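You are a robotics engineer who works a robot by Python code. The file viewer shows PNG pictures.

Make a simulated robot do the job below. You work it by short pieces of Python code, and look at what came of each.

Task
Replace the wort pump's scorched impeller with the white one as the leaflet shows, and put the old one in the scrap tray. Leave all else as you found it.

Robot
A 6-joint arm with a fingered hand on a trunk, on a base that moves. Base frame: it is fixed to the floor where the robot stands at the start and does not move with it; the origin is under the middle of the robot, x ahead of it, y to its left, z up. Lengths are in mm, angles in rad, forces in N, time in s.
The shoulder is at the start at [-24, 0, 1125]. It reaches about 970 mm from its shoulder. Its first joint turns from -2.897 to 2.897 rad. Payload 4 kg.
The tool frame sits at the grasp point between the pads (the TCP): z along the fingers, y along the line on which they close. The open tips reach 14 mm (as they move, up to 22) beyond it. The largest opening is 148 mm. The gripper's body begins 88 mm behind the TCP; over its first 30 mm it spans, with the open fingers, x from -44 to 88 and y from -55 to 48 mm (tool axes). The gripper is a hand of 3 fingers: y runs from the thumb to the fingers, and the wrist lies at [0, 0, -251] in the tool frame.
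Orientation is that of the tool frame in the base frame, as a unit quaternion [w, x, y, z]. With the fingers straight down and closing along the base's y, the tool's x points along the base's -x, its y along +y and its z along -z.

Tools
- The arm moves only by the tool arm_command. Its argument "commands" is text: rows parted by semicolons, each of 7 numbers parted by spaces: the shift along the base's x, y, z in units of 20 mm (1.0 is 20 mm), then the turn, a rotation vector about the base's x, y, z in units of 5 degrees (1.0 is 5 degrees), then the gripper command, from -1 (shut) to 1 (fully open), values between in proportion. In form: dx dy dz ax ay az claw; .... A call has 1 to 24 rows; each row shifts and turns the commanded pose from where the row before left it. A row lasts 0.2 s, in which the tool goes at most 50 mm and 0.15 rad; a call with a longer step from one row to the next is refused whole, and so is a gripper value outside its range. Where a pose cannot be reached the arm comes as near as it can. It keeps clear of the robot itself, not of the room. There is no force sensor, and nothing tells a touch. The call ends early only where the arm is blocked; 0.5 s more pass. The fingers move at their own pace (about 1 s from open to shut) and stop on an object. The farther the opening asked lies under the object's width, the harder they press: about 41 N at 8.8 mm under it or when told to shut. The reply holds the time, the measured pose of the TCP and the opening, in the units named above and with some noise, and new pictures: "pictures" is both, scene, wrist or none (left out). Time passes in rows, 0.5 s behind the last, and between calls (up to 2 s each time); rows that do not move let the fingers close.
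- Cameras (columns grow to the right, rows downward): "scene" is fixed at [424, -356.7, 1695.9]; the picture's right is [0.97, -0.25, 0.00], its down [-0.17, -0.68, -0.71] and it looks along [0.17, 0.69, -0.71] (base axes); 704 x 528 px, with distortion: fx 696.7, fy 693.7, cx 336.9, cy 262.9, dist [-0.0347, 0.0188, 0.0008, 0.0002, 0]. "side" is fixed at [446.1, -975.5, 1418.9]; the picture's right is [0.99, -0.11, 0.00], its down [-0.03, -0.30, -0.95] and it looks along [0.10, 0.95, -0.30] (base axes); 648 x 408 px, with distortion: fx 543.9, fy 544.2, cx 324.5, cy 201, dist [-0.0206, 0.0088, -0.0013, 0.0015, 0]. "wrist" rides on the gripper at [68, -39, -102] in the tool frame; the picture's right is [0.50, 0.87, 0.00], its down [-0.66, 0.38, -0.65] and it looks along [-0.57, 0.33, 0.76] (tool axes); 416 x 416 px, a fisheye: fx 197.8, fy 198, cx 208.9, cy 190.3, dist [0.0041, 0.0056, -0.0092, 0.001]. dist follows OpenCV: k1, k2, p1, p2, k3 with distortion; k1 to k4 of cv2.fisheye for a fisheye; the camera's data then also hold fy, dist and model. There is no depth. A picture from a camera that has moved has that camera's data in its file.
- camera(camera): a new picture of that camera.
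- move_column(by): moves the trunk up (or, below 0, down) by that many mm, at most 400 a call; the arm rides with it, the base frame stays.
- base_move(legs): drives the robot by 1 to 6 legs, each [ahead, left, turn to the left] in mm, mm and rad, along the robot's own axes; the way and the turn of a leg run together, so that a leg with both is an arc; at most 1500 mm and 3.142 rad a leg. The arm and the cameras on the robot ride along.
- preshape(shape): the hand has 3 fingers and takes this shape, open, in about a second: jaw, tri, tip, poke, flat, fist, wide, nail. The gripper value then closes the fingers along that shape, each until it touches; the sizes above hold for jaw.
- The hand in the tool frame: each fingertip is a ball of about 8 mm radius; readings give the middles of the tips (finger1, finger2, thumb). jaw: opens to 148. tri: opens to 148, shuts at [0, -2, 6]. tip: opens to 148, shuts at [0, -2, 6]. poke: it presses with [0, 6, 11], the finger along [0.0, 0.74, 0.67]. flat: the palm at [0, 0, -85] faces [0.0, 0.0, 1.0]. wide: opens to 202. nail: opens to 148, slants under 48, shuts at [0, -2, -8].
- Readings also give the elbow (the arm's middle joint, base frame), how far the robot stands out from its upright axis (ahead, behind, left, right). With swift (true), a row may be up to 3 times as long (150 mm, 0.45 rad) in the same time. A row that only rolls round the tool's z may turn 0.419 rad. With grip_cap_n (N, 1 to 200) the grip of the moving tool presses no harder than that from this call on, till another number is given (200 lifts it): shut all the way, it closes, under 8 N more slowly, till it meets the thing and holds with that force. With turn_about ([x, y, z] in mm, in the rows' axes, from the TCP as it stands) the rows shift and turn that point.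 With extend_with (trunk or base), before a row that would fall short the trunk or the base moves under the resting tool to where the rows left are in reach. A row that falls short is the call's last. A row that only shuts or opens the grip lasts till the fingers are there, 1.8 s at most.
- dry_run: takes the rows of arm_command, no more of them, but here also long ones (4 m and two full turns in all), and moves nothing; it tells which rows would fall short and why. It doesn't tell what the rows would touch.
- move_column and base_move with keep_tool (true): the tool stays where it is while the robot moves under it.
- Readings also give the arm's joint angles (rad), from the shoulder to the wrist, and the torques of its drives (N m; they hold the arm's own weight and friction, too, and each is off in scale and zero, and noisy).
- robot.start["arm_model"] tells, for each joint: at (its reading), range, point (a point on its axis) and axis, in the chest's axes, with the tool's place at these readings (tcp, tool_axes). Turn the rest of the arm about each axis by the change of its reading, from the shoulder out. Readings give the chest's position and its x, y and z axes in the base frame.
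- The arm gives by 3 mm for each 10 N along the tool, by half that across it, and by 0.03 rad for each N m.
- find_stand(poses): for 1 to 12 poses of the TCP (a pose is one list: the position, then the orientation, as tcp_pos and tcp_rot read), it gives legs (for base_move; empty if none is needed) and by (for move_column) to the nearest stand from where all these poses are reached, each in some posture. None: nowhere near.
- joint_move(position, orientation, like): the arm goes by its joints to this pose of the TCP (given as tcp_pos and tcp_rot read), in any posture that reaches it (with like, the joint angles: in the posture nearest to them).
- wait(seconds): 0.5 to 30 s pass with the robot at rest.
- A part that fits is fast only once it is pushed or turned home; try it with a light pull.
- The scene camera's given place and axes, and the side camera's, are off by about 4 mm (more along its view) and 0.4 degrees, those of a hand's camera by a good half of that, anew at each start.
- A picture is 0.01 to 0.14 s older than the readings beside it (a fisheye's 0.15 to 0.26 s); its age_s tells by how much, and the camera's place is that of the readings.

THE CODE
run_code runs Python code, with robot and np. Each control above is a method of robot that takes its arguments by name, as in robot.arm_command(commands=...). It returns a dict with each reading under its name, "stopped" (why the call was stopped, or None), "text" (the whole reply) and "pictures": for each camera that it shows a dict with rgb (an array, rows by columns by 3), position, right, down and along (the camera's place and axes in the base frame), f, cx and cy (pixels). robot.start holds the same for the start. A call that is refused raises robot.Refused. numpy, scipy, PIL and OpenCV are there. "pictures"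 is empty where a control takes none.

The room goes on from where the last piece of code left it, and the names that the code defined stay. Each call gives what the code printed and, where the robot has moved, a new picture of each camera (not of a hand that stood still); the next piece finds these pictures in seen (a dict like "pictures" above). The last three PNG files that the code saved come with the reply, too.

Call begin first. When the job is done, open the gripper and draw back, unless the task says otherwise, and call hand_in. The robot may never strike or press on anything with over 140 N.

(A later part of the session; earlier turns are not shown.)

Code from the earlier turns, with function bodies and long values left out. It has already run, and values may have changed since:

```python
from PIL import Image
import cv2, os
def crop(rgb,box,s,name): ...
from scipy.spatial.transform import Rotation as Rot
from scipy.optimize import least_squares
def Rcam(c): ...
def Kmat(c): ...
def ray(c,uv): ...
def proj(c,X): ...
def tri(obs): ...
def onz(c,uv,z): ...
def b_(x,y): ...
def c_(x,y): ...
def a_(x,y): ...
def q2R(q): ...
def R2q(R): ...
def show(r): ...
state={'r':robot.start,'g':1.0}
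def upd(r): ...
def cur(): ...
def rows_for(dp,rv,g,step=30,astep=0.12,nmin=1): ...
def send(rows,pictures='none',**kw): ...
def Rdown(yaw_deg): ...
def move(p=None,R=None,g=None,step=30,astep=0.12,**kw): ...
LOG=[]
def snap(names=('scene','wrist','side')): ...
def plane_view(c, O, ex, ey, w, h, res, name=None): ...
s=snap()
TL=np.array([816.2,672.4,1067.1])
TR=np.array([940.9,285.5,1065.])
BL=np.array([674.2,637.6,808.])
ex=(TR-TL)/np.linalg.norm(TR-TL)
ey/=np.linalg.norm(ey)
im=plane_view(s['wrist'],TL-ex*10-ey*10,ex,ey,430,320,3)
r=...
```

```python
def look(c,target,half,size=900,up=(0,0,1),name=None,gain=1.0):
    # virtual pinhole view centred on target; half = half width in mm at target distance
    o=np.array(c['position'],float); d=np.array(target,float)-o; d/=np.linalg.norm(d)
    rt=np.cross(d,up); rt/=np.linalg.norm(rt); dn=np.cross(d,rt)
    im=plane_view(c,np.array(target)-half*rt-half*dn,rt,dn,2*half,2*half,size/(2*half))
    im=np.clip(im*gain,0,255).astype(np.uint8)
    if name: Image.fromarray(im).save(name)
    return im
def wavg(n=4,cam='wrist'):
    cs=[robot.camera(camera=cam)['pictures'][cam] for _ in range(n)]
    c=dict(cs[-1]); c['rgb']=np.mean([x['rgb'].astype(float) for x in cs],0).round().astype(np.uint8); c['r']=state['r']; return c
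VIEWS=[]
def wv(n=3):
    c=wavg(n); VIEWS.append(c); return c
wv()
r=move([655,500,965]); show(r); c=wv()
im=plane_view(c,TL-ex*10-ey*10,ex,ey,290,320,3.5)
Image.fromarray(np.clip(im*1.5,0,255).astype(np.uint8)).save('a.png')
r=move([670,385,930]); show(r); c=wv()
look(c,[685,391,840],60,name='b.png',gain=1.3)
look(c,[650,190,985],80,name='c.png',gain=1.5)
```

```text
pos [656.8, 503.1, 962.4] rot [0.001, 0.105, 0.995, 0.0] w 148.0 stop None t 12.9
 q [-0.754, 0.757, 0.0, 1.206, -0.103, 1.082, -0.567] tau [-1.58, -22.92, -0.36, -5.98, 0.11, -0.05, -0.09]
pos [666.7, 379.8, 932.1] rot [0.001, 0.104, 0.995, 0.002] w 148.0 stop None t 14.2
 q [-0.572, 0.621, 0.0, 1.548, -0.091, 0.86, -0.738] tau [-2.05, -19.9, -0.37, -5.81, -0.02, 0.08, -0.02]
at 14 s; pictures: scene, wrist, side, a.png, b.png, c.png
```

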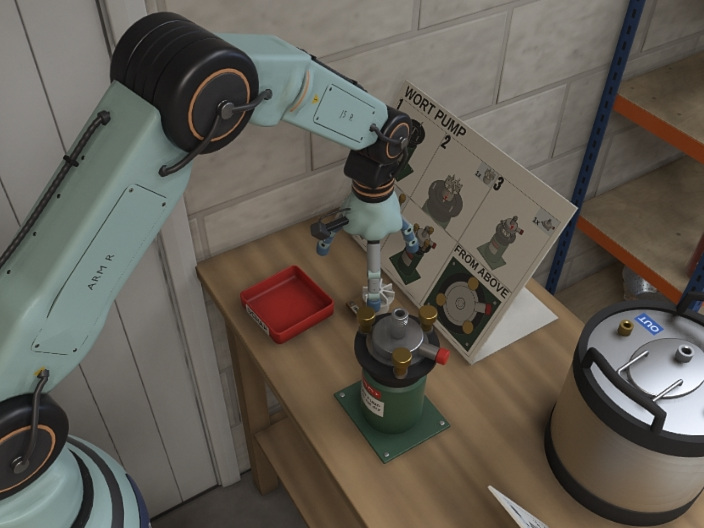

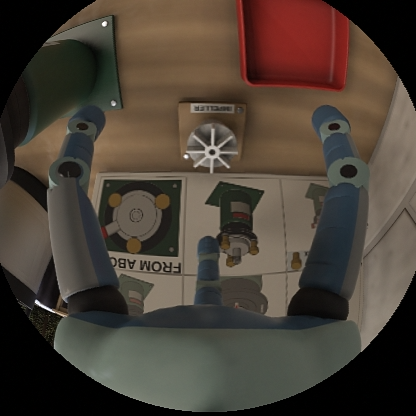

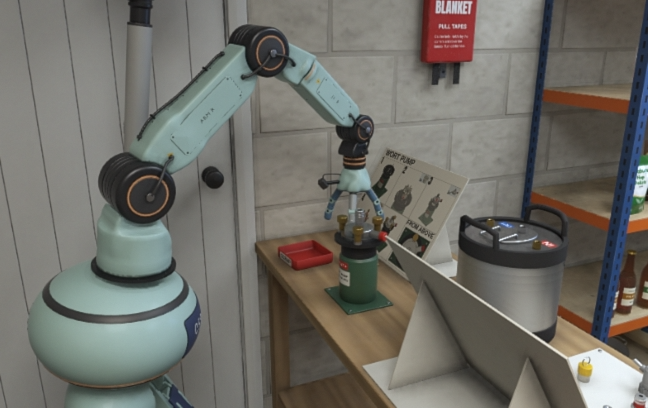

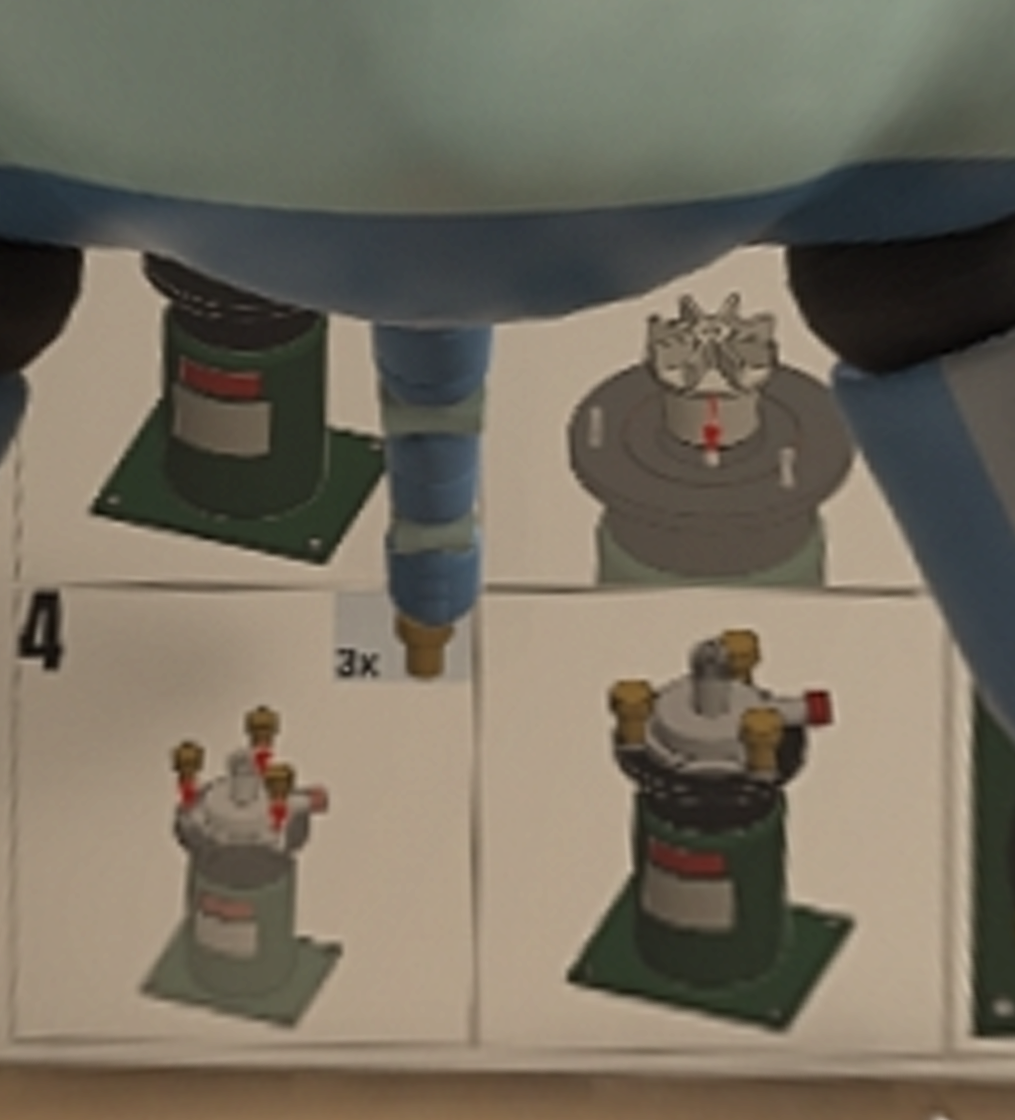

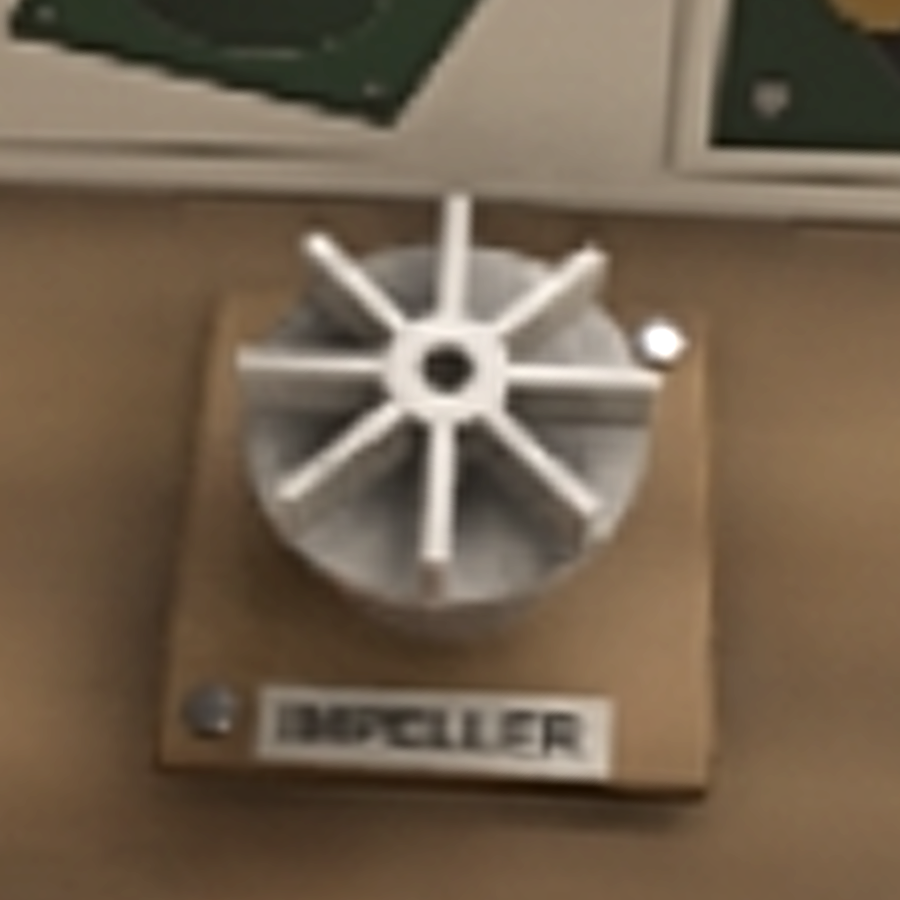

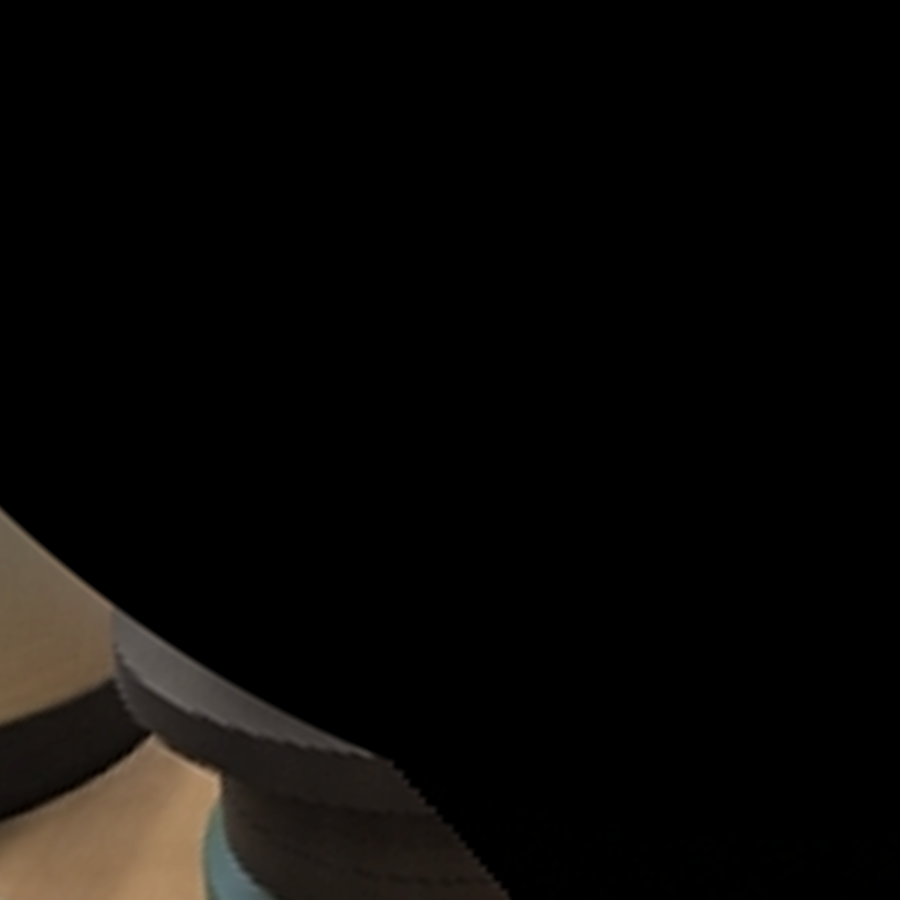

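```python
r=robot.dry_run(commands="0 0 0 0 0 0 1"); print(r.keys()); print(r['text']); print(state['r']['tcp_pos'],state['r']['fingertips'])
import re,json
def cmd_from_dry():
    ps=[]
    for f in np.arange(0,1,0.125):
        t=robot.dry_run(commands="%f %f %f 0 0 0 1"%(f/20,f/20,f/20))['text']
        a=np.array(json.loads(re.search(r'\(base frame\): (\[\[.*\]\])',t).group(1)))-f
        ps.append(a)
    return np.mean(ps,0)
tips=cmd_from_dry(); p,R=cur()
print(tips, tips-R.apply(np.array(state['r']['fingertips'])), p)
```

```text
dict_keys(['stopped', 'text', 'every row is in reach', 'fingertips at the last pose, as now bent (base frame)', 'pictures'])
every row is in reach
fingertips at the last pose, as now bent (base frame): [[607.0, 439.0, 924.0], [746.0, 410.0, 924.0], [651.0, 304.0, 924.0]]
[666.7, 379.8, 932.1] [[71.2, 40.1, 6.2], [-71.1, 41.0, 6.2], [0.0, -82.1, 5.7]]
[[606.9 438.9 923.8]
 [745.8 409.7 923.8]
 [650.9 303.9 923.8]] [[668.3 385.  930. ]
 [667.8 384.3 929.7]
 [667.9 384.2 929.9]] [666.7 379.8 932.1]
at 14 s; pictures: scene, wrist, side
```

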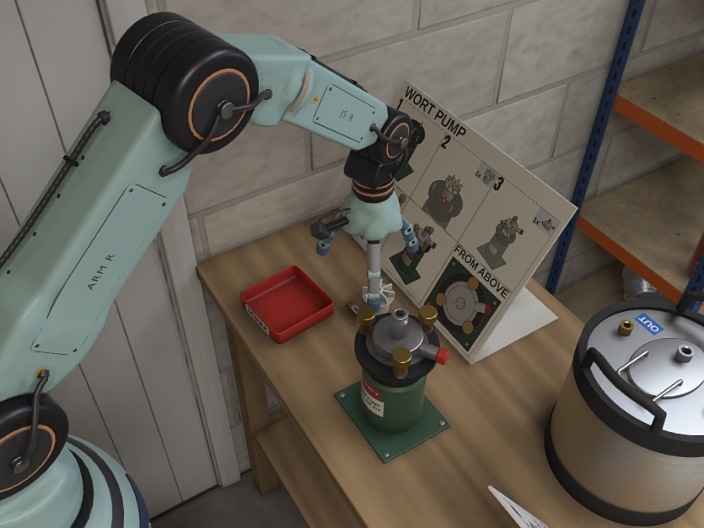

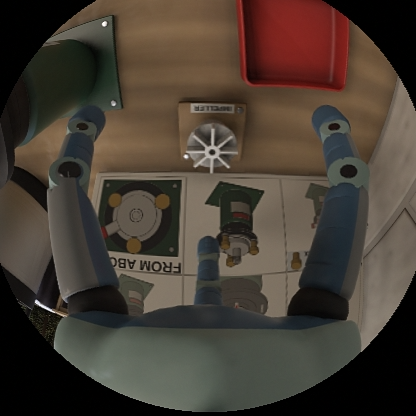

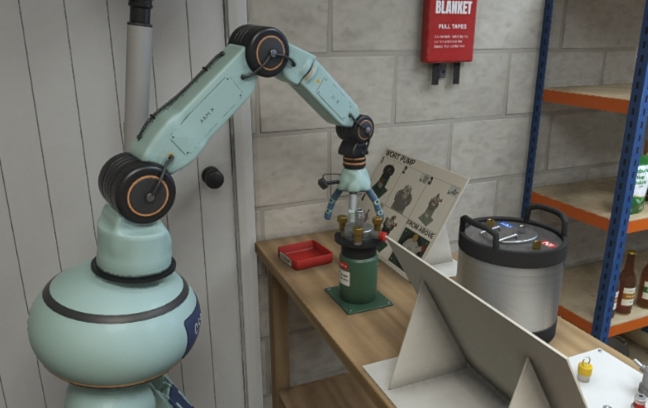

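```python
CMD={'p':np.array([668.0,384.4,929.9]),'R':Rdown(-12)}
def send(rows,pictures='none',**kw):
    r=None
    for i in range(0,len(rows),24):
        ch=rows[i:i+24]
        s='; '.join(' '.join('%.5f'%x for x in row) for row in ch)
        r=upd(robot.arm_command(commands=s,pictures=pictures if i+24>=len(rows) else 'none',**kw))
        for row in ch:
            CMD['p']=CMD['p']+np.array(row[:3])*20; CMD['R']=Rot.from_rotvec(np.radians(np.array(row[3:6])*5))*CMD['R']
        if r['stopped']: print('STOPPED',r['stopped'],r['text']); break
    return r
def move(p=None,R=None,g=None,step=30,astep=0.12,hold=0,**kw):
    if g is not None: state['g']=g
    dp=np.zeros(3) if p is None else np.array(p,float)-CMD['p']
    rv=np.zeros(3) if R is None else (R*CMD['R'].inv()).as_rotvec()
    return send(rows_for(dp,rv,state['g'],step,astep)+[[0,0,0,0,0,0,state['g']]]*hold,**kw)
def rel(d,**kw): return move(CMD['p']+np.array(d,float),**kw)
def wavg(n=4,cam='wrist'):
    cs=[robot.camera(camera=cam)['pictures'][cam] for _ in range(n)]
    c=dict(cs[-1]); c['rgb']=np.mean([x['rgb'].astype(float) for x in cs],0).round().astype(np.uint8); c['r']=state['r']; c['cmd']=(CMD['p'].copy(),CMD['R']); return c
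def rep(c=None):
    p,R=cur()
    s='cmd %s meas-cmd %s rot(mrad) %s w %s'%(CMD['p'],p-CMD['p'],(R*CMD['R'].inv()).as_rotvec()*1000,state['r']['grip_width'])
    if c is not None: s+=' cam in cmd %s cam in meas %s'%(CMD['R'].inv().apply(np.array(c['position'])-CMD['p']),R.inv().apply(np.array(c['position'])-p))
    print(s)
c=wv(); rep(c)
for p,yaw in [([660,385,1090],-12),([720,210,1090],-12),([650,190,1060],-12),([600,175,1060],-12),([650,130,1060],-12),([640,260,1060],-12)]:
    move(p,Rdown(yaw),hold=2); c=wv(); rep(c)
ims=[look(c,[650,190,985],80,size=500,gain=1.3,up=(0.95,0.3,0)) for c in VIEWS[-5:]]
Image.fromarray(np.vstack([np.hstack(ims[:3]),np.hstack(ims[3:]+[ims[0]*0])])).save('a.png')
```

```text
cmd [668.  384.4 929.9] meas-cmd [-1.3 -4.6  2.2] rot(mrad) [ 3.8 -2.4  1.2] w 148.0 cam in cmd [  67.7  -41.7 -101.9] cam in meas [  67.3  -36.4 -100. ]
cmd [ 660.  385. 1090.] meas-cmd [ 0.5  0.2 -0. ] rot(mrad) [ 4.  -0.4  1.2] w 148.0 cam in cmd [  67.9  -39.4 -101.4] cam in meas [  68.4  -39.2 -101.5]
cmd [ 720.  210. 1090.] meas-cmd [-0.1 -2.9  1.2] rot(mrad) [ 4.  -0.4  1.2] w 148.0 cam in cmd [  67.8  -39.3 -103.2] cam in meas [  68.4  -35.9 -102.1]
cmd [ 650.  190. 1060.] meas-cmd [ 1.8 -1.5 -0.7] rot(mrad) [ 4.  -0.4  1.2] w 148.0 cam in cmd [  67.2  -39.2 -102.3] cam in meas [  69.4  -37.6 -103.1]
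cmd [ 600.  175. 1060.] meas-cmd [ 0.7 -0.2 -0.5] rot(mrad) [ 1.8 -2.2  1.2] w 148.0 cam in cmd [  68.1  -38.6 -101. ] cam in meas [  68.7  -38.2 -101.7]
cmd [ 650.  130. 1060.] meas-cmd [-1.1 -0.7  2. ] rot(mrad) [ 4.  -0.4  1.2] w 148.0 cam in cmd [  69.1  -40.5 -102.2] cam in meas [  68.3  -39.1 -100.3]
cmd [ 640.  260. 1060.] meas-cmd [-0.7 -0.6  0.6] rot(mrad) [0.  0.  1.2] w 148.0 cam in cmd [  67.7  -38.6 -102.2] cam in meas [  67.1  -37.8 -101.6]
at 23 s; pictures: scene, wrist, side, a.png
```

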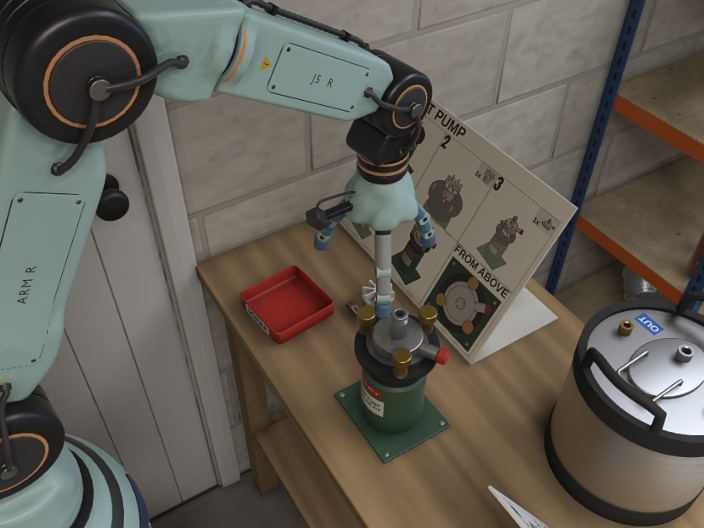

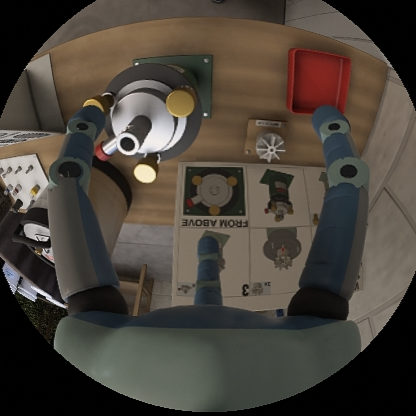

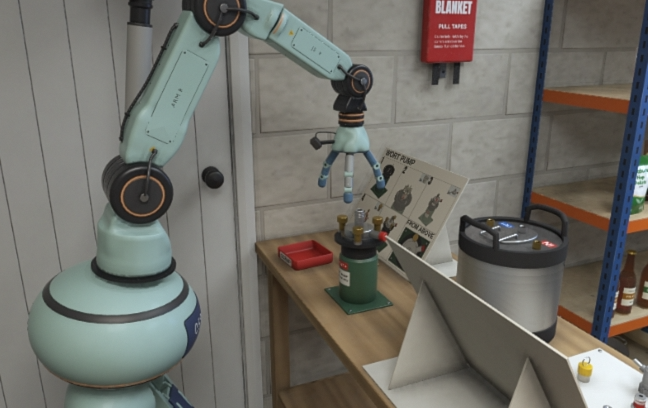

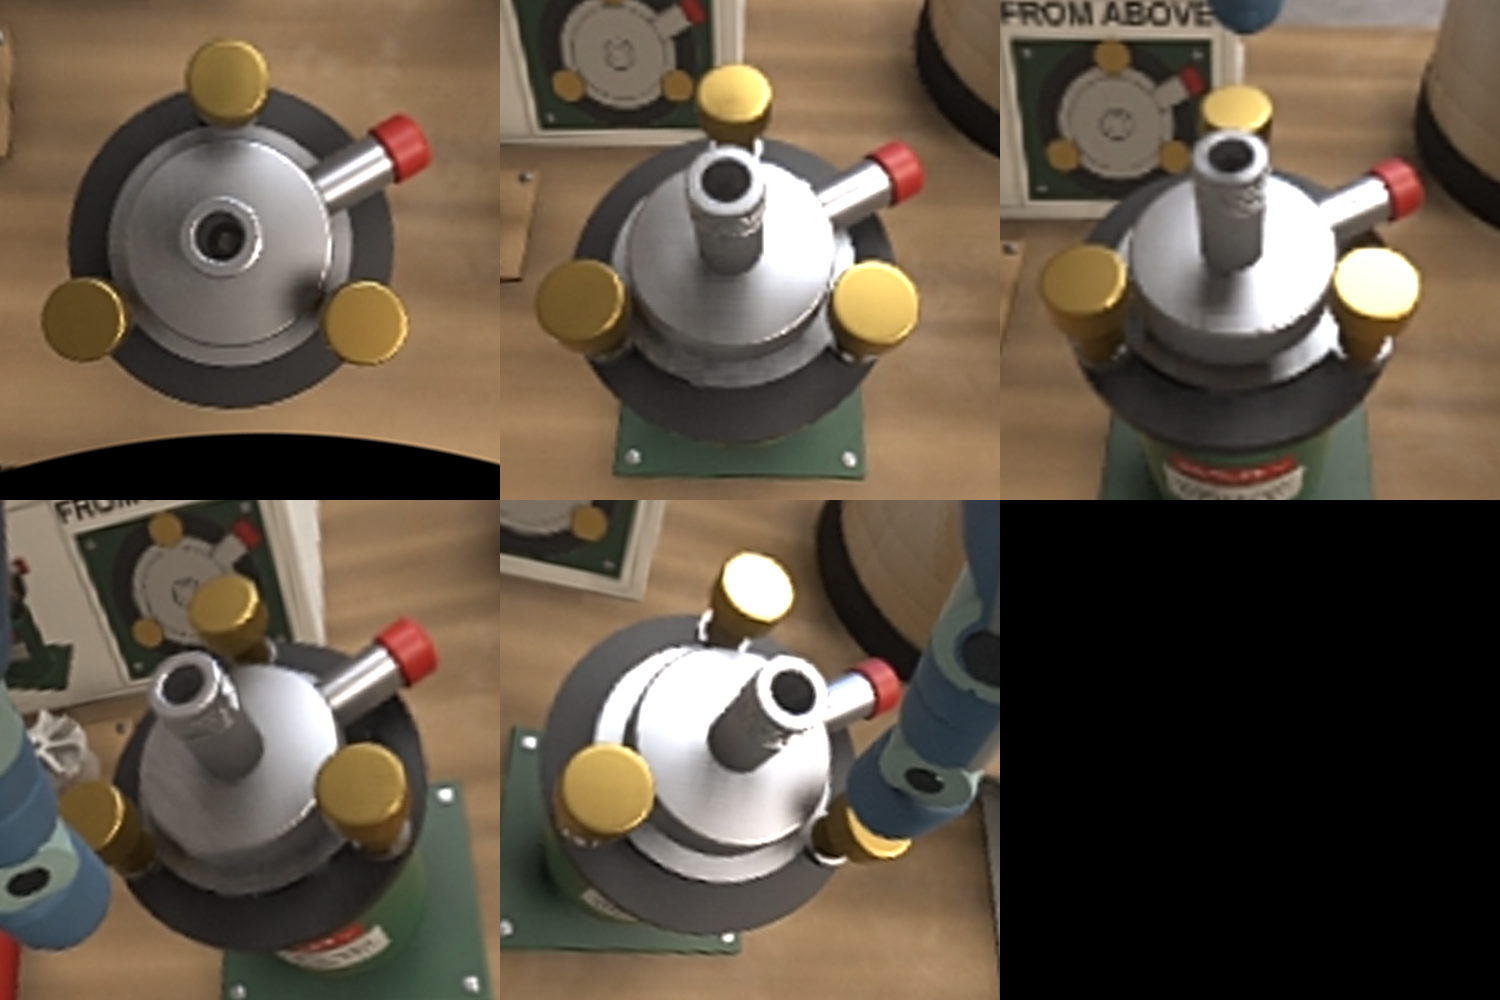

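```python
def unlook(c,target,half,size,uv,up=(0,0,1)):
    o=np.array(c['position'],float); d=np.array(target,float)-o; d/=np.linalg.norm(d)
    rt=np.cross(d,up); rt/=np.linalg.norm(rt); dn=np.cross(d,rt)
    X=np.array(target)+rt*((uv[0]+.5)/size*2-1)*half+dn*((uv[1]+.5)/size*2-1)*half
    return proj(c,X)[0]
PV=VIEWS[-5:]
obs={'nutR':{0:(227,79),1:(235,95),2:(236,107),3:(223,100),4:(257,87)},
'nutL':{0:(83,319),1:(79,299),2:(83,278),4:(108,289)},
'nutF':{0:(366,323),1:(376,301),2:(378,280),3:(360,279)},
'inlet':{0:(222,236),1:(227,179),2:(231,155),3:(184,186),4:(292,191)},
'boltL':{1:(132,457),3:(238,492),4:(6,428)},'boltF':{1:(349,459),3:(471,483),4:(227,437)}}
PT={}
for k,o in obs.items():
    X,e=tri([(PV[i],unlook(PV[i],[650,190,985],80,500,uv,(0.95,0.3,0))) for i,uv in o.items()]); PT[k]=X; print(k,X,e)
print((PT['nutR']+PT['nutL']+PT['nutF'])/3,[np.linalg.norm((PT[k]-PT['inlet'])[:2]) for k in ('nutR','nutL','nutF')])
```

```text
nutR [ 696.   209.5 1000.6] [1.9, 0.9, 0.1, 0.5, 1.2]
nutL [ 614.8  228.5 1001.8] [1.8, 0.6, 0.7, 1.3]
nutF [639.6 149.2 999.7] [1.1, 0.3, 0.8, 0.5]
inlet [ 650.   195.7 1026. ] [1.3, 0.3, 0.2, 1.6, 1.3]
boltL [584.7 236.8 811.5] [1.5, 1.1, 1.5]
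boltF [619.6 122.7 808.5] [0.9, 0.5, 0.5]
[ 650.1  195.7 1000.7] [np.float64(48.04092719243252), np.float64(48.07096506331452), np.float64(47.645967573844096)]
at 23 s; pictures: none, as the robot has not moved
```

```python
for p,yaw in [([660,260,1090],30),([680,300,1090],70),([690,380,1050],70),([700,400,1050],30),([690,420,1050],-50),([690,420,1050],-95),([680,300,1090],-95),([660,200,1075],-72),([660,200,1075],-132),([660,200,1075],-12),([660,200,1075],48),([660,200,1075],108)]:
    r=move(p,Rdown(yaw),hold=2,astep=0.14); c=wv(); rep(c)
print(state['r']['joint angles'])
ims=[plane_view(c,TL-ex*10-ey*10,ex,ey,430,320,0.8) for c in VIEWS]
while len(ims)%5: ims.append(ims[0]*0)
Image.fromarray(np.vstack([np.hstack(ims[i:i+5]) for i in range(0,len(ims),5)])).save('a.png')
```

```text
cmd [ 660.  260. 1090.] meas-cmd [0.4 0.4 1. ] rot(mrad) [1.9 0.5 0.3] w 148.0 cam in cmd [  68.   -37.3 -102.9] cam in meas [  68.5  -37.2 -102. ]
cmd [ 680.  300. 1090.] meas-cmd [ 1.2 -0.8 -0.2] rot(mrad) [-1.6 -1.1 -0.8] w 148.0 cam in cmd [  67.5  -38.9 -100.6] cam in meas [  67.2  -37.7 -100.7]
cmd [ 690.  380. 1050.] meas-cmd [ 1.2 -0.3 -0.2] rot(mrad) [-1.6 -1.1 -0.8] w 148.0 cam in cmd [  67.1  -40.6 -101.3] cam in meas [  67.3  -39.6 -101.4]
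cmd [ 700.  400. 1050.] meas-cmd [ 1.4  0.8 -0.3] rot(mrad) [-1.9 -0.5 -1.6] w 148.0 cam in cmd [  66.7  -38.5 -102.5] cam in meas [  68.3  -38.8 -102.7]
cmd [ 690.  420. 1050.] meas-cmd [ 0.4  1.7 -1.4] rot(mrad) [-0.8 -1.8  1.7] w 148.0 cam in cmd [  70.   -39.1 -101.6] cam in meas [  68.8  -40.3 -103.2]
cmd [ 690.  420. 1050.] meas-cmd [ 1.  -0.3  0.1] rot(mrad) [-2.8  0.1  1. ] w 148.0 cam in cmd [  69.4  -38.1 -100.6] cam in meas [  69.4  -39.  -100.7]
cmd [ 680.  300. 1090.] meas-cmd [-1.5 -2.3 -0.9] rot(mrad) [1.5 1.4 2.3] w 148.0 cam in cmd [  66.5  -40.5 -100.9] cam in meas [  69.2  -39.1 -101.6]
cmd [ 660.  200. 1075.] meas-cmd [-1.2 -2.  -1.3] rot(mrad) [ 4.4 -0.7  4. ] w 148.0 cam in cmd [  67.   -40.3 -102. ] cam in meas [  69.1  -38.  -103.1]
cmd [ 660.  200. 1075.] meas-cmd [ 0.9 -0.8  0.2] rot(mrad) [ 0.   0.  -3.5] w 148.0 cam in cmd [  69.5  -40.  -101.7] cam in meas [  69.3  -41.4 -101.5]
cmd [ 660.  200. 1075.] meas-cmd [ 0.8 -0.7  0.3] rot(mrad) [0.  0.  5.1] w 148.0 cam in cmd [  67.9  -38.5 -103.7] cam in meas [  69.   -37.6 -103.4]
cmd [ 660.  200. 1075.] meas-cmd [ 0.9 -0.  -0.7] rot(mrad) [0.  0.  4.6] w 148.0 cam in cmd [  66.9  -40.7 -102.3] cam in meas [  67.6  -39.7 -103. ]
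cmd [ 660.  200. 1075.] meas-cmd [-0.4  3.6 -1.3] rot(mrad) [ -11.9   -6.2 -142.8] w 148.0 cam in cmd [  68.6  -30.1 -102.5] cam in meas [  68.6  -39.6 -102.8]
[-0.281, 0.23, 0.0, 1.728, -0.058, 1.056, -3.011]
at 46 s; pictures: scene, wrist, side, a.png
```

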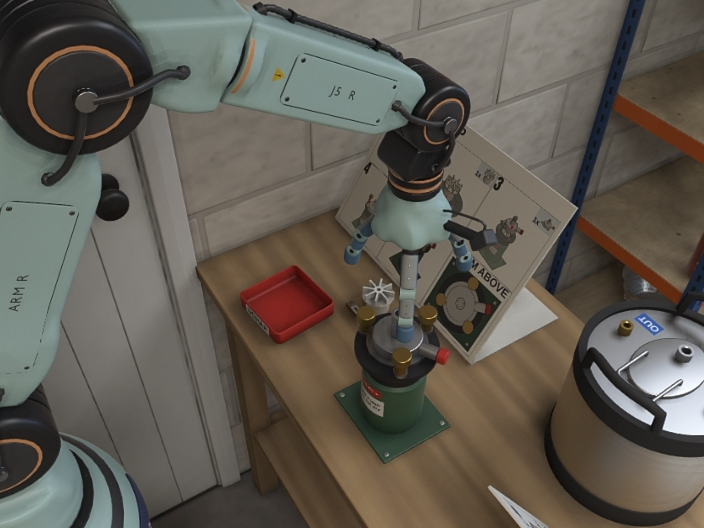

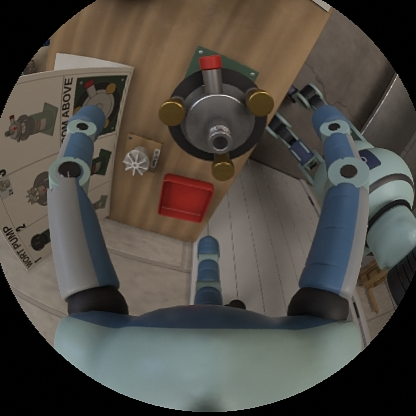

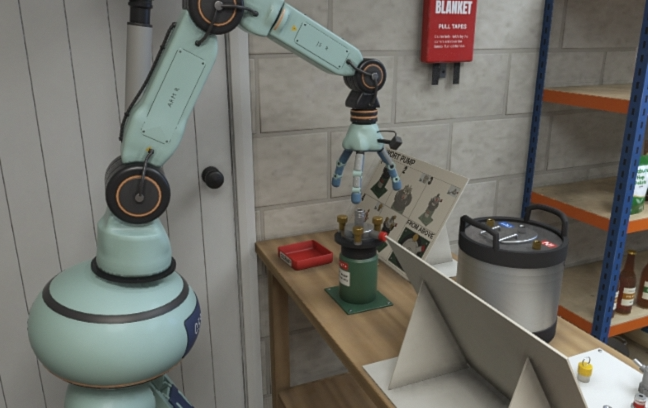

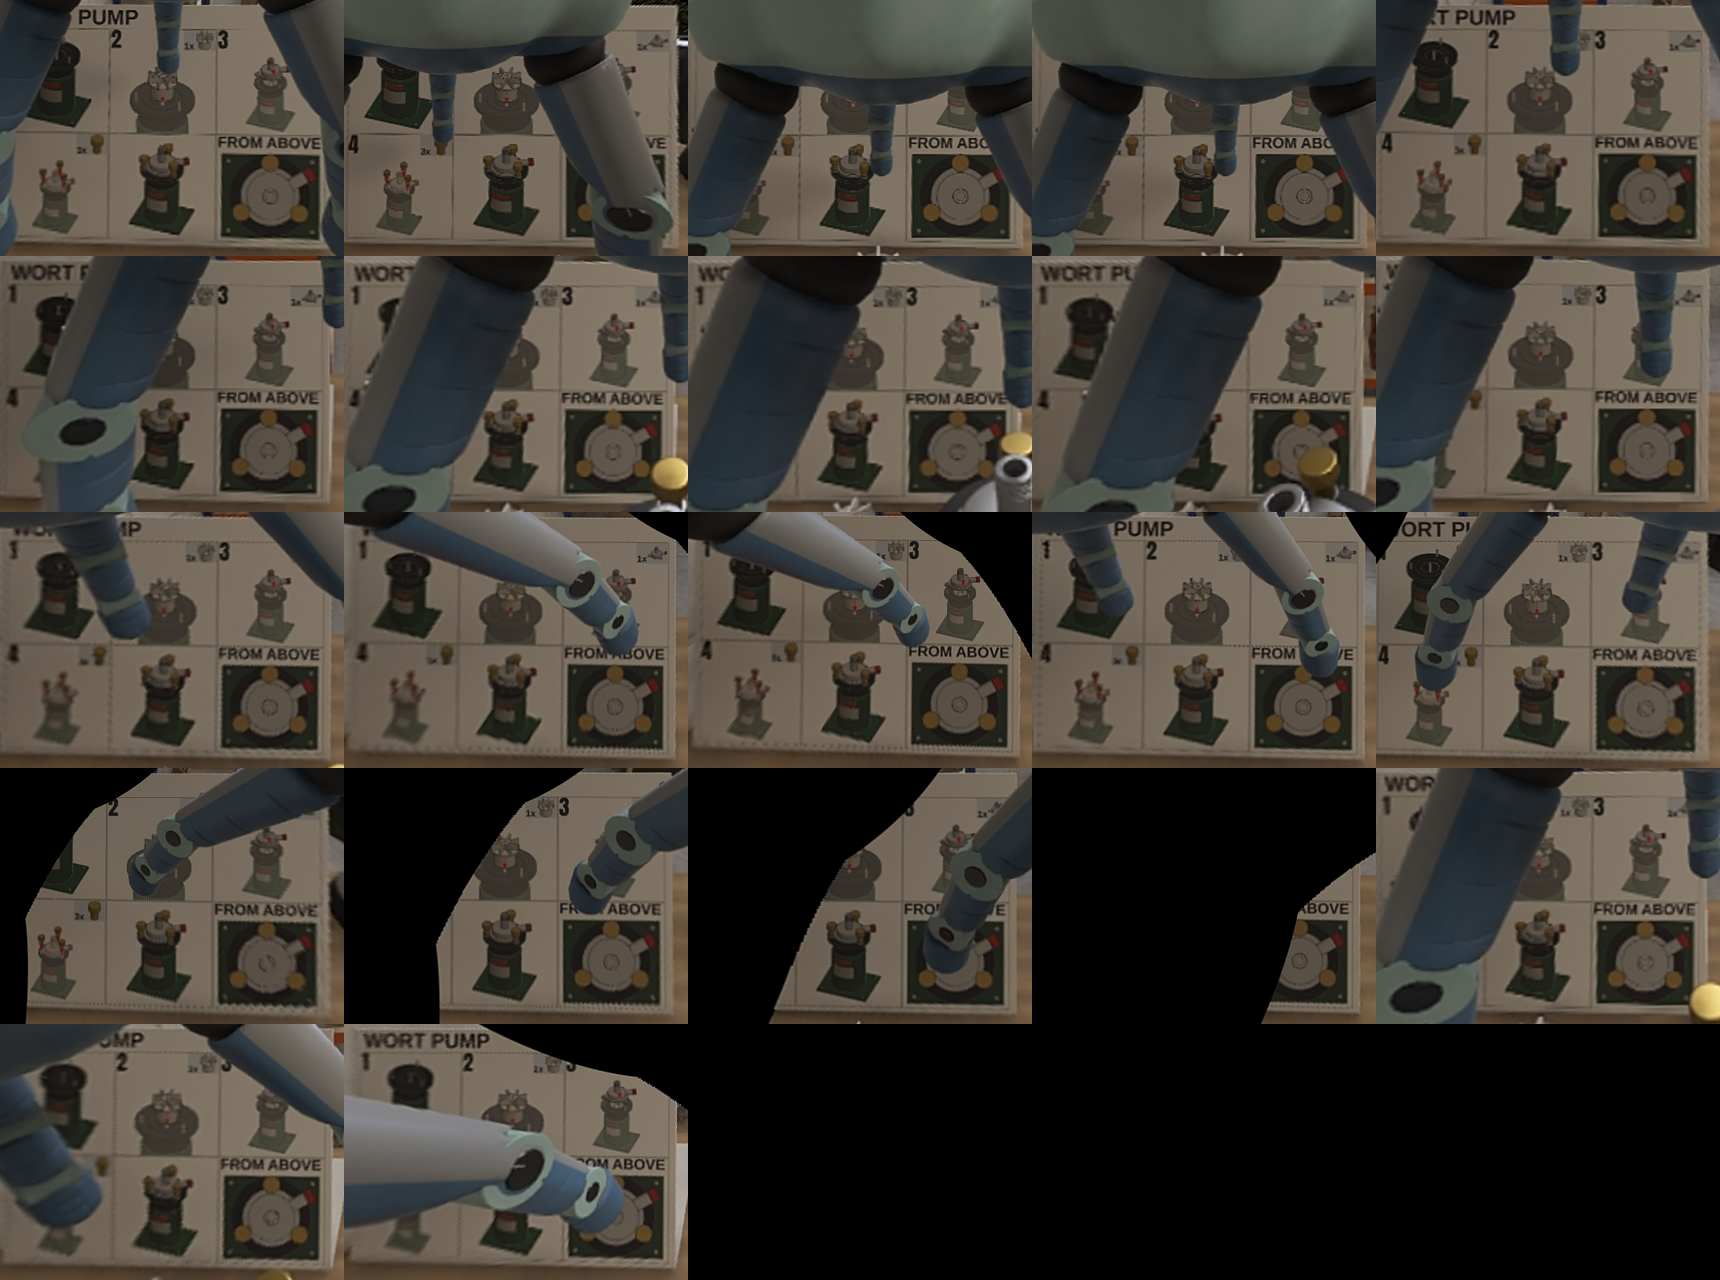

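```python
def resync():
    tips=cmd_from_dry(); ft=np.array(state['r']['fingertips'])
    p,R=cur()
    Rr,_=Rot.align_vectors(np.vstack([tips-tips.mean(0)]),np.vstack([ft-ft.mean(0)]))
    pp=tips.mean(0)-Rr.apply(ft.mean(0)); return pp,Rr
pp,Rr=resync(); print(pp,(Rr*Rdown(0).inv()).as_rotvec()*57.3, CMD['p'])
RES=2.0; O=TL-ex*10-ey*10
def gray(im): return cv2.GaussianBlur(cv2.cvtColor(im,cv2.COLOR_RGB2GRAY).astype(np.float32),(0,0),1.2)
rect=[plane_view(c,O,ex,ey,430,320,RES) for c in VIEWS]
G=[gray(x) for x in rect]
ref=G[4]
mask=np.zeros(ref.shape,np.uint8); mask[70:590,240:800]=255; mask[330:590,60:240]=255; mask[:200,400:540]=0
cs=cv2.goodFeaturesToTrack(ref,70,0.02,22,mask=mask,blockSize=21)[:,0].astype(int)
def match(ref,g,pt,h=22,s=16):
    x,y=pt; T=ref[y-h:y+h+1,x-h:x+h+1]
    if y-h-s<0 or x-h-s<0: return None
    W=g[y-h-s:y+h+s+1,x-h-s:x+h+s+1]
    if W.shape!=(2*(h+s)+1,)*2: return None
    m=cv2.matchTemplate(W,T,cv2.TM_CCOEFF_NORMED); j,i=np.unravel_index(m.argmax(),m.shape)
    if m[j,i]<0.93 or i in(0,2*s) or j in (0,2*s): return None
    z=m[j-1:j+2,i-1:i+2]; gx=(z[1,2]-z[1,0])/2; gy=(z[2,1]-z[0,1])/2
    H=np.array([[z[1,2]+z[1,0]-2*z[1,1],(z[2,2]+z[0,0]-z[0,2]-z[2,0])/4],[0,z[2,1]+z[0,1]-2*z[1,1]]]); H[1,0]=H[0,1]
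    d=-np.linalg.solve(H,[gx,gy])
    if np.abs(d).max()>1: return None
    return np.array([x+i-s+d[0],y+j-s+d[1]])
OBS=[]
for vi,(c,g) in enumerate(zip(VIEWS,G)):
    n=0
    for k,pt in enumerate(cs):
        m=match(ref,g,pt)
        if m is None: continue
        X=O+ex*(m[0]+.5)/RES+ey*(m[1]+.5)/RES
        OBS.append((vi,k,proj(c,X)[0])); n+=1
    print(vi,n,end='; ')
X0=np.array([O+ex*(p[0]+.5)/RES+ey*(p[1]+.5)/RES for p in cs])
T=np.array([650,196,990.]);UP=(0.95,0.3,0)
idx=[5,6,7,8,9,10,17,18,19,20,21]
ims=[plane_view(VIEWS[i],[650+75,196+75,1001],[0,-1,0],[-1,0,0],150,150,3) for i in idx]
ims.append(ims[0]*0)
Image.fromarray(np.vstack([np.hstack(ims[i:i+4]) for i in range(0,12,4)])).save('a.png')
```

```text
[ 659.1  202.3 1074.9] [-0.6  0.7 99.6] [ 660.  200. 1075.]
0 61; 1 34; 2 28; 3 28; 4 70; 5 52; 6 45; 7 48; 8 35; 9 45; 10 63; 11 51; 12 47; 13 48; 14 54; 15 53; 16 39; 17 30; 18 8; 19 50; 20 54; 21 29;
at 46 s; pictures: scene, wrist, side, a.png
```

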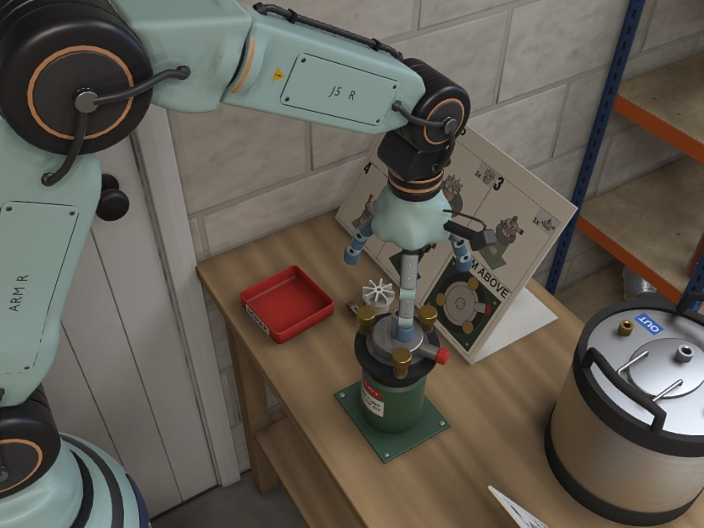

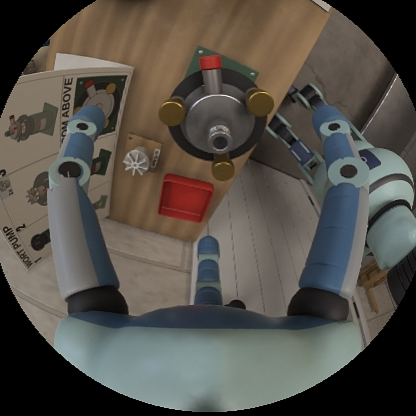

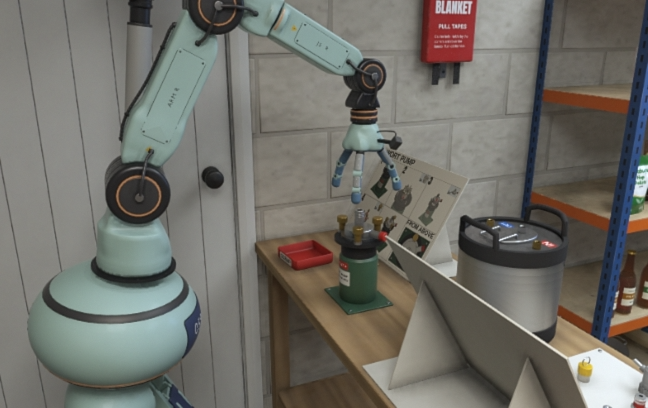

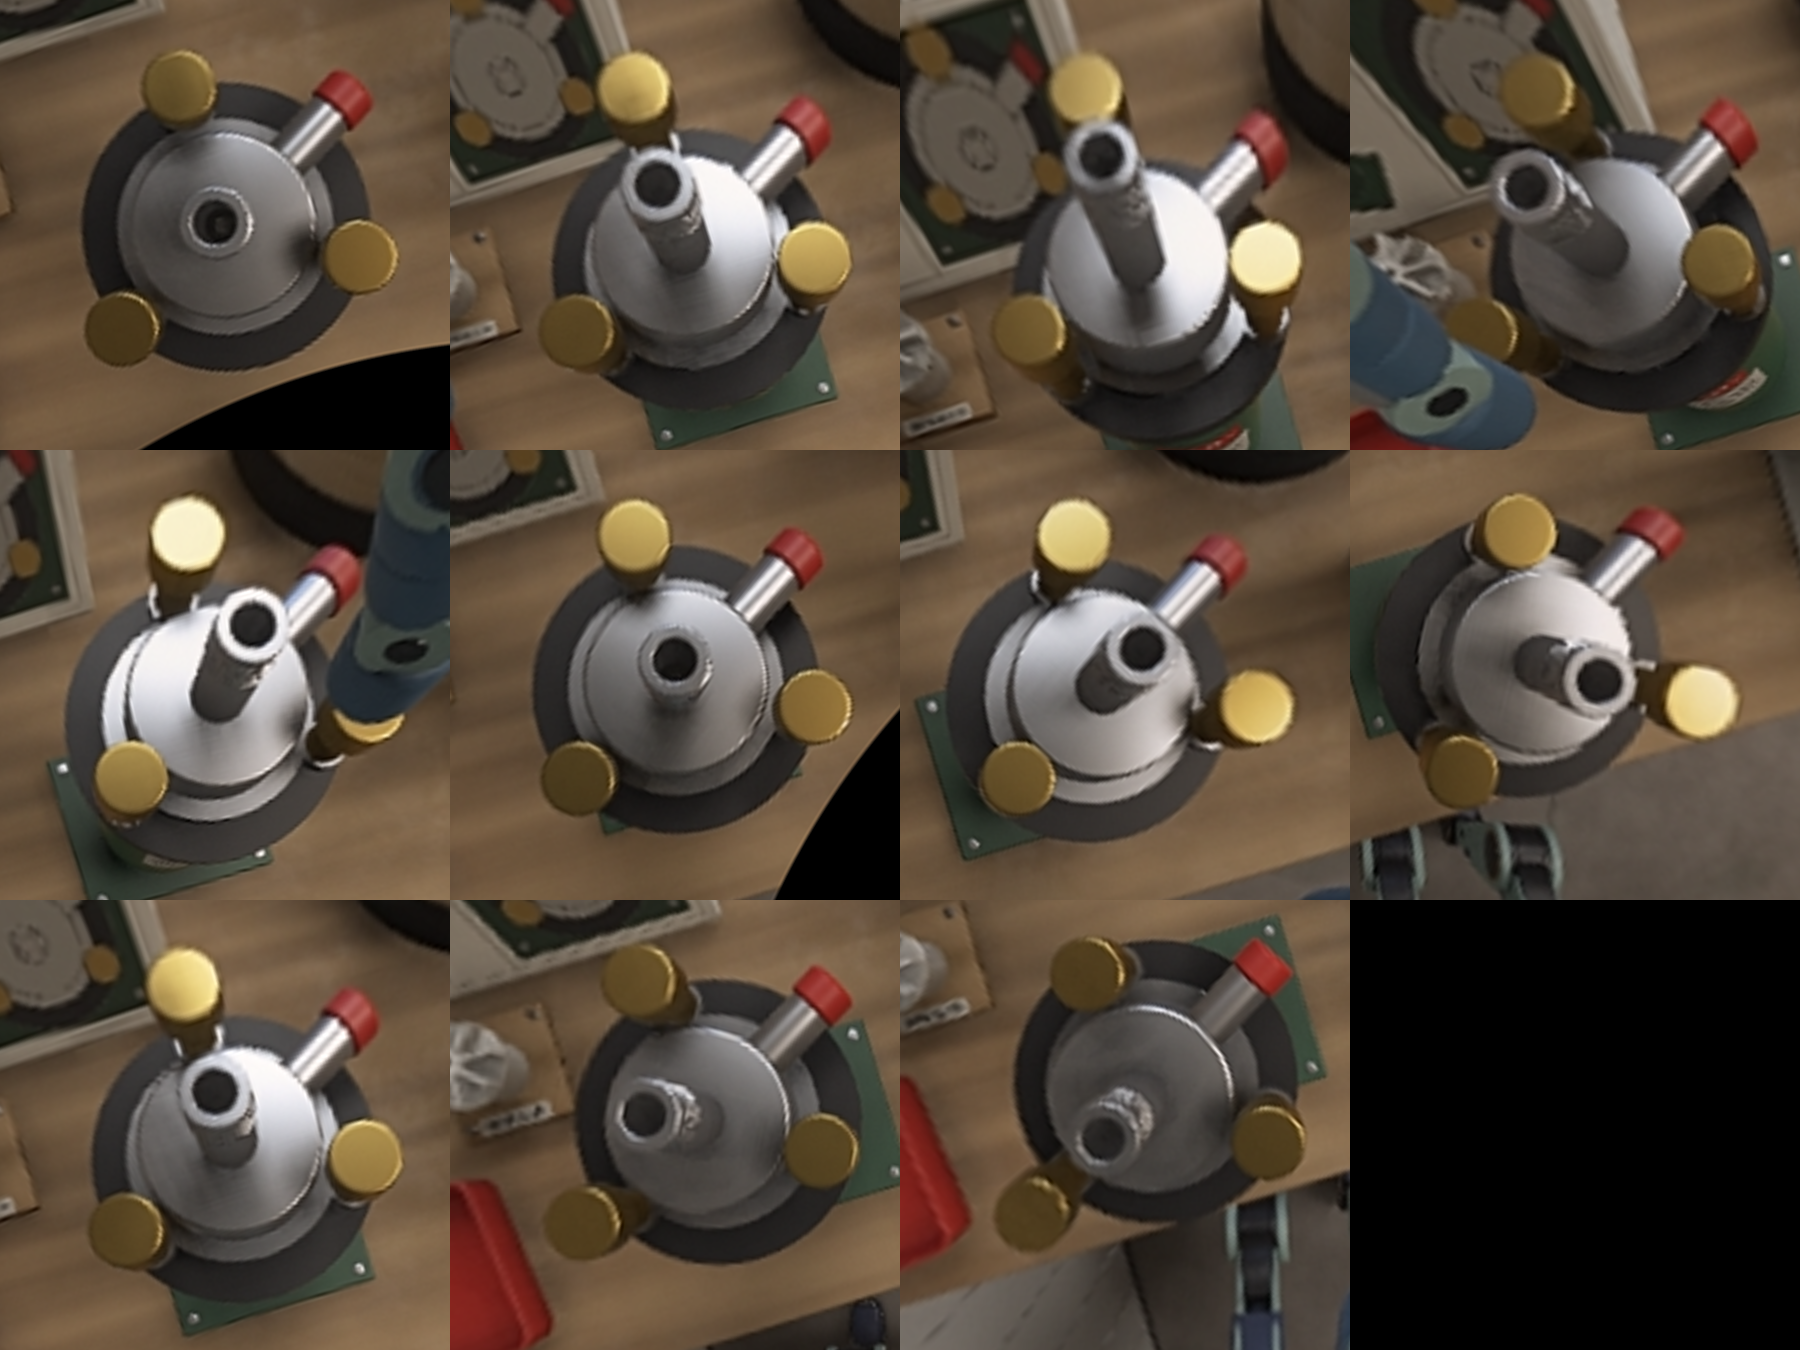

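```python
picks={5:[(179,87),(122,328),(361,256),(215,220)],6:[(184,88),(127,332),(365,258),(209,185)],7:[(185,89),(129,330),(366,258),(204,157)],8:[(189,89),None,(368,259),(178,186)],
9:[(188,83),(131,327),None,(251,174)],10:[(183,85),(128,327),(365,256),(225,208)],17:[(173,85),(118,327),(358,255),(241,197)],18:[(168,79),(111,322),(351,252),(247,229)],
19:[(183,84),(126,329),(365,256),(215,191)],20:[(188,80),(131,323),(372,250),(198,213)],21:[(187,73),(130,316),(368,242),(205,239)]}
OB2=list(OBS); n0=len(X0)
for vi,l in picks.items():
    for k,uv in enumerate(l):
        if uv: OB2.append((vi,n0+k,proj(VIEWS[vi],[725-(uv[1]+.5)/3,271-(uv[0]+.5)/3,1001])[0]))
XX=np.vstack([X0,PT['nutR'],PT['nutL'],PT['nutF'],PT['inlet']])
# nominal mount: camera axes in tool frame
Ms=[q2R(c['r']['tcp_rot']).inv()*Rot.from_matrix(Rcam(c).T) for c in VIEWS]
Mnom=Rot.concatenate(Ms).mean(); print(np.round(Mnom.as_matrix().T,4).tolist()); tnom=np.array([68,-39,-102.])
def setpose(c,pos,R):
    d=dict(c); M=R.as_matrix(); d['position']=pos; d['right'],d['down'],d['along']=M[:,0],M[:,1],M[:,2]; return d
def camR(c): return Rot.from_matrix(Rcam(c).T)
nv=len(VIEWS); npnt=len(XX)
byv=[[(k,uv) for v,k,uv in OB2 if v==i] for i in range(nv)]
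byk=[np.array([k for k,uv in b]) for b in byv]; byuv=[np.array([uv for k,uv in b]) for b in byv]
def unpack(x):
    return x[:3],x[3:6],x[6:6+6*nv].reshape(nv,6),x[6+6*nv:].reshape(-1,3)
def vcam(c,dt,dr,e):
    R=Rot.from_rotvec(e[3:]/1000)*camR(c); Rt=R*Mnom.inv()
    return setpose(c,np.array(c['position'])+e[:3]+Rt.apply(dt),R*Rot.from_rotvec(dr/1000))
def res(x,sp=1.0,sr=1.5):
    dt,dr,E,X=unpack(x); out=[]
    for i,c in enumerate(VIEWS):
        out.append(((proj(vcam(c,dt,dr,E[i]),X[byk[i]])-byuv[i])/0.2).ravel())
    out+= [(E[:,:3]/sp).ravel(),(E[:,3:]/sr).ravel(),dt/3,dr/5]
    return np.concatenate(out)
x0=np.concatenate([np.zeros(6+6*nv),XX.ravel()])
import time; t0=time.time()
sol=least_squares(res,x0,loss='soft_l1',max_nfev=12)
dt,dr,E,X=unpack(sol.x); print(time.time()-t0,'dt',dt,'dr',dr,'rms px',np.sqrt(np.mean(res(sol.x)[:2*len(OB2)]**2))*0.2)
print(X[-4:]); 
for i,c in enumerate(VIEWS):
    R=Rot.from_rotvec(E[i,3:]/1000)*camR(c)*Mnom.inv(); tp=np.array(c['position'])+E[i,:3]-R.apply(tnom)
    s='%d E %s  true-meas %s'%(i,E[i],tp-np.array(c['r']['tcp_pos']))
    if 'cmd' in c: s+=' true-cmd %s %s'%(tp-c['cmd'][0],(R*c['cmd'][1].inv()).as_rotvec()*1000)
    print(s)
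cov=np.linalg.inv(sol.jac.T@sol.jac); print(np.sqrt(np.diag(cov))[:6])
```

```text
[[0.5002, 0.8659, -0.0002], [-0.6554, 0.3785, -0.6537], [-0.5659, 0.3271, 0.7568]]
7.708585977554321 dt [-2.   0.8  0.9] dr [ 1.2  1.  -1.4] rms px 0.11924070406114956
[[ 697.5  209.4  999.8]
 [ 616.6  228.  1000.5]
 [ 640.8  148.9 1000.7]
 [ 651.9  195.5 1024.8]]
0 E [ 0.  -1.5 -0.6 -1.7  0.1  0.1]  true-meas [-0.8  0.5  0.2]
1 E [ 0.3 -1.5  0.5 -0.6  0.2 -0.7]  true-meas [ 0.7 -1.9  0.2]
2 E [ 0.2  0.9  0.9  0.  -0.   0.3]  true-meas [ 1.4  3.3 -1.2]
3 E [0.3 0.8 0.8 0.  0.  0.4]  true-meas [ 1.5  3.3 -1.3] true-cmd [ 0.2 -1.3  0.9] [ 4.5 -1.8  1.2]
4 E [-0.3 -0.1 -0.1  0.2  0.3 -0.4]  true-meas [-0.7 -0.6 -0.7] true-cmd [-0.2 -0.4 -0.7] [ 0.9 -0.4  0.5]
5 E [-0.7 -2.1 -0.6  0.4  0.2  0.7]  true-meas [-0.5  0.8 -0.5] true-cmd [-0.6 -2.1  0.7] [ 2.9 -0.3  0.7]
6 E [ 0.2 -0.5 -0.4  0.2 -1.6 -0.7]  true-meas [-0.7  0.7  0.8] true-cmd [ 1.1 -0.8  0.1] [ 1.6 -2.   0. ]
7 E [-0.4 -0.1  0.4 -0.8 -2.1 -1.2]  true-meas [-0.8  0.7  0.2] true-cmd [-0.1  0.5 -0.3] [ 1.8 -3.3 -0.4]
8 E [ 1.2  0.7 -0.8  1.   1.1 -1.4]  true-meas [ 0.9  0.5 -2.6] true-cmd [-0.2 -0.2 -0.6] [ 2.7  0.9 -0.1]
9 E [-0.9  0.5 -1.2 -1.6 -0.6  0.9]  true-meas [ 0.3  1.2 -1.6] true-cmd [-0.4  0.6 -1. ] [-2.3 -0.5  0.4]
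10 E [-0.4 -1.5  0.3 -1.3 -0.   0.4]  true-meas [-1.8 -0.   0.4] true-cmd [-1.4  0.4  1.4] [4.1 2.1 0.6]
11 E [-1.3 -2.6  1.4  2.2  0.8  0.7]  true-meas [-2.5 -0.9  0.4] true-cmd [-1.3 -1.7  0.2] [ 3.5 -0.8  1.4]
12 E [-2.9 -1.7  0.1 -1.1  0.9  2. ]  true-meas [-2.2 -1.1 -0.4] true-cmd [-1.  -1.4 -0.6] [-0.1 -1.6  0.6]
13 E [-1.6 -0.8 -0.2 -0.5 -0.  -0. ]  true-meas [-1.9 -0.9  0.5] true-cmd [-0.5 -0.1  0.2] [-1.9 -0.4 -2.8]
14 E [ 1.5 -2.4 -0.7  0.3  0.4 -0.6]  true-meas [-0.  -2.5  0.4] true-cmd [ 0.4 -0.8 -1. ] [ 0.8 -1.5  1. ]
15 E [-0.2 -3.9  1.1 -0.3 -0.4  2.5]  true-meas [ 0.1 -2.2 -0.3] true-cmd [ 1.1 -2.5 -0.2] [-0.5  0.   3.2]
16 E [-0.5 -3.   0.2  1.7  0.2 -1.9]  true-meas [-0.4 -1.9 -0.1] true-cmd [-1.9 -4.2 -1. ] [ 1.3 -0.2  2.7]
17 E [-0.3 -2.1 -0.4  0.  -0.5 -0.9]  true-meas [ 0.4 -0.7  0.7] true-cmd [-0.8 -2.7 -0.6] [ 5.1 -1.2  4.6]
18 E [-0.1 -3.7  0.2  0.7  1.1  3. ]  true-meas [-0.7 -1.  -0.3] true-cmd [ 0.2 -1.8 -0.1] [ 0.8 -0.4  0.2]
19 E [-0.  -0.5 -1.7 -0.5  0.1 -1.1]  true-meas [-0.6  0.9 -0.3] true-cmd [0.2 0.2 0. ] [-0.9 -0.8  3.1]
20 E [-1.3 -0.  -0.6 -0.9  1.3  0.4]  true-meas [-0.8 -0.2  0.4] true-cmd [ 0.1 -0.2 -0.3] [0.6 2.5 4.9]
21 E [-1.5 -1.3  0.7  0.2  2.4 -1. ]  true-meas [-1.  -1.9  1.6] true-cmd [-1.4  1.7  0.3] [ -12.8   -4.5 -142.5]
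[0.6 0.7 3.2 0.7 1.6 1.9]
at 46 s; pictures: none, as the robot has not moved
```

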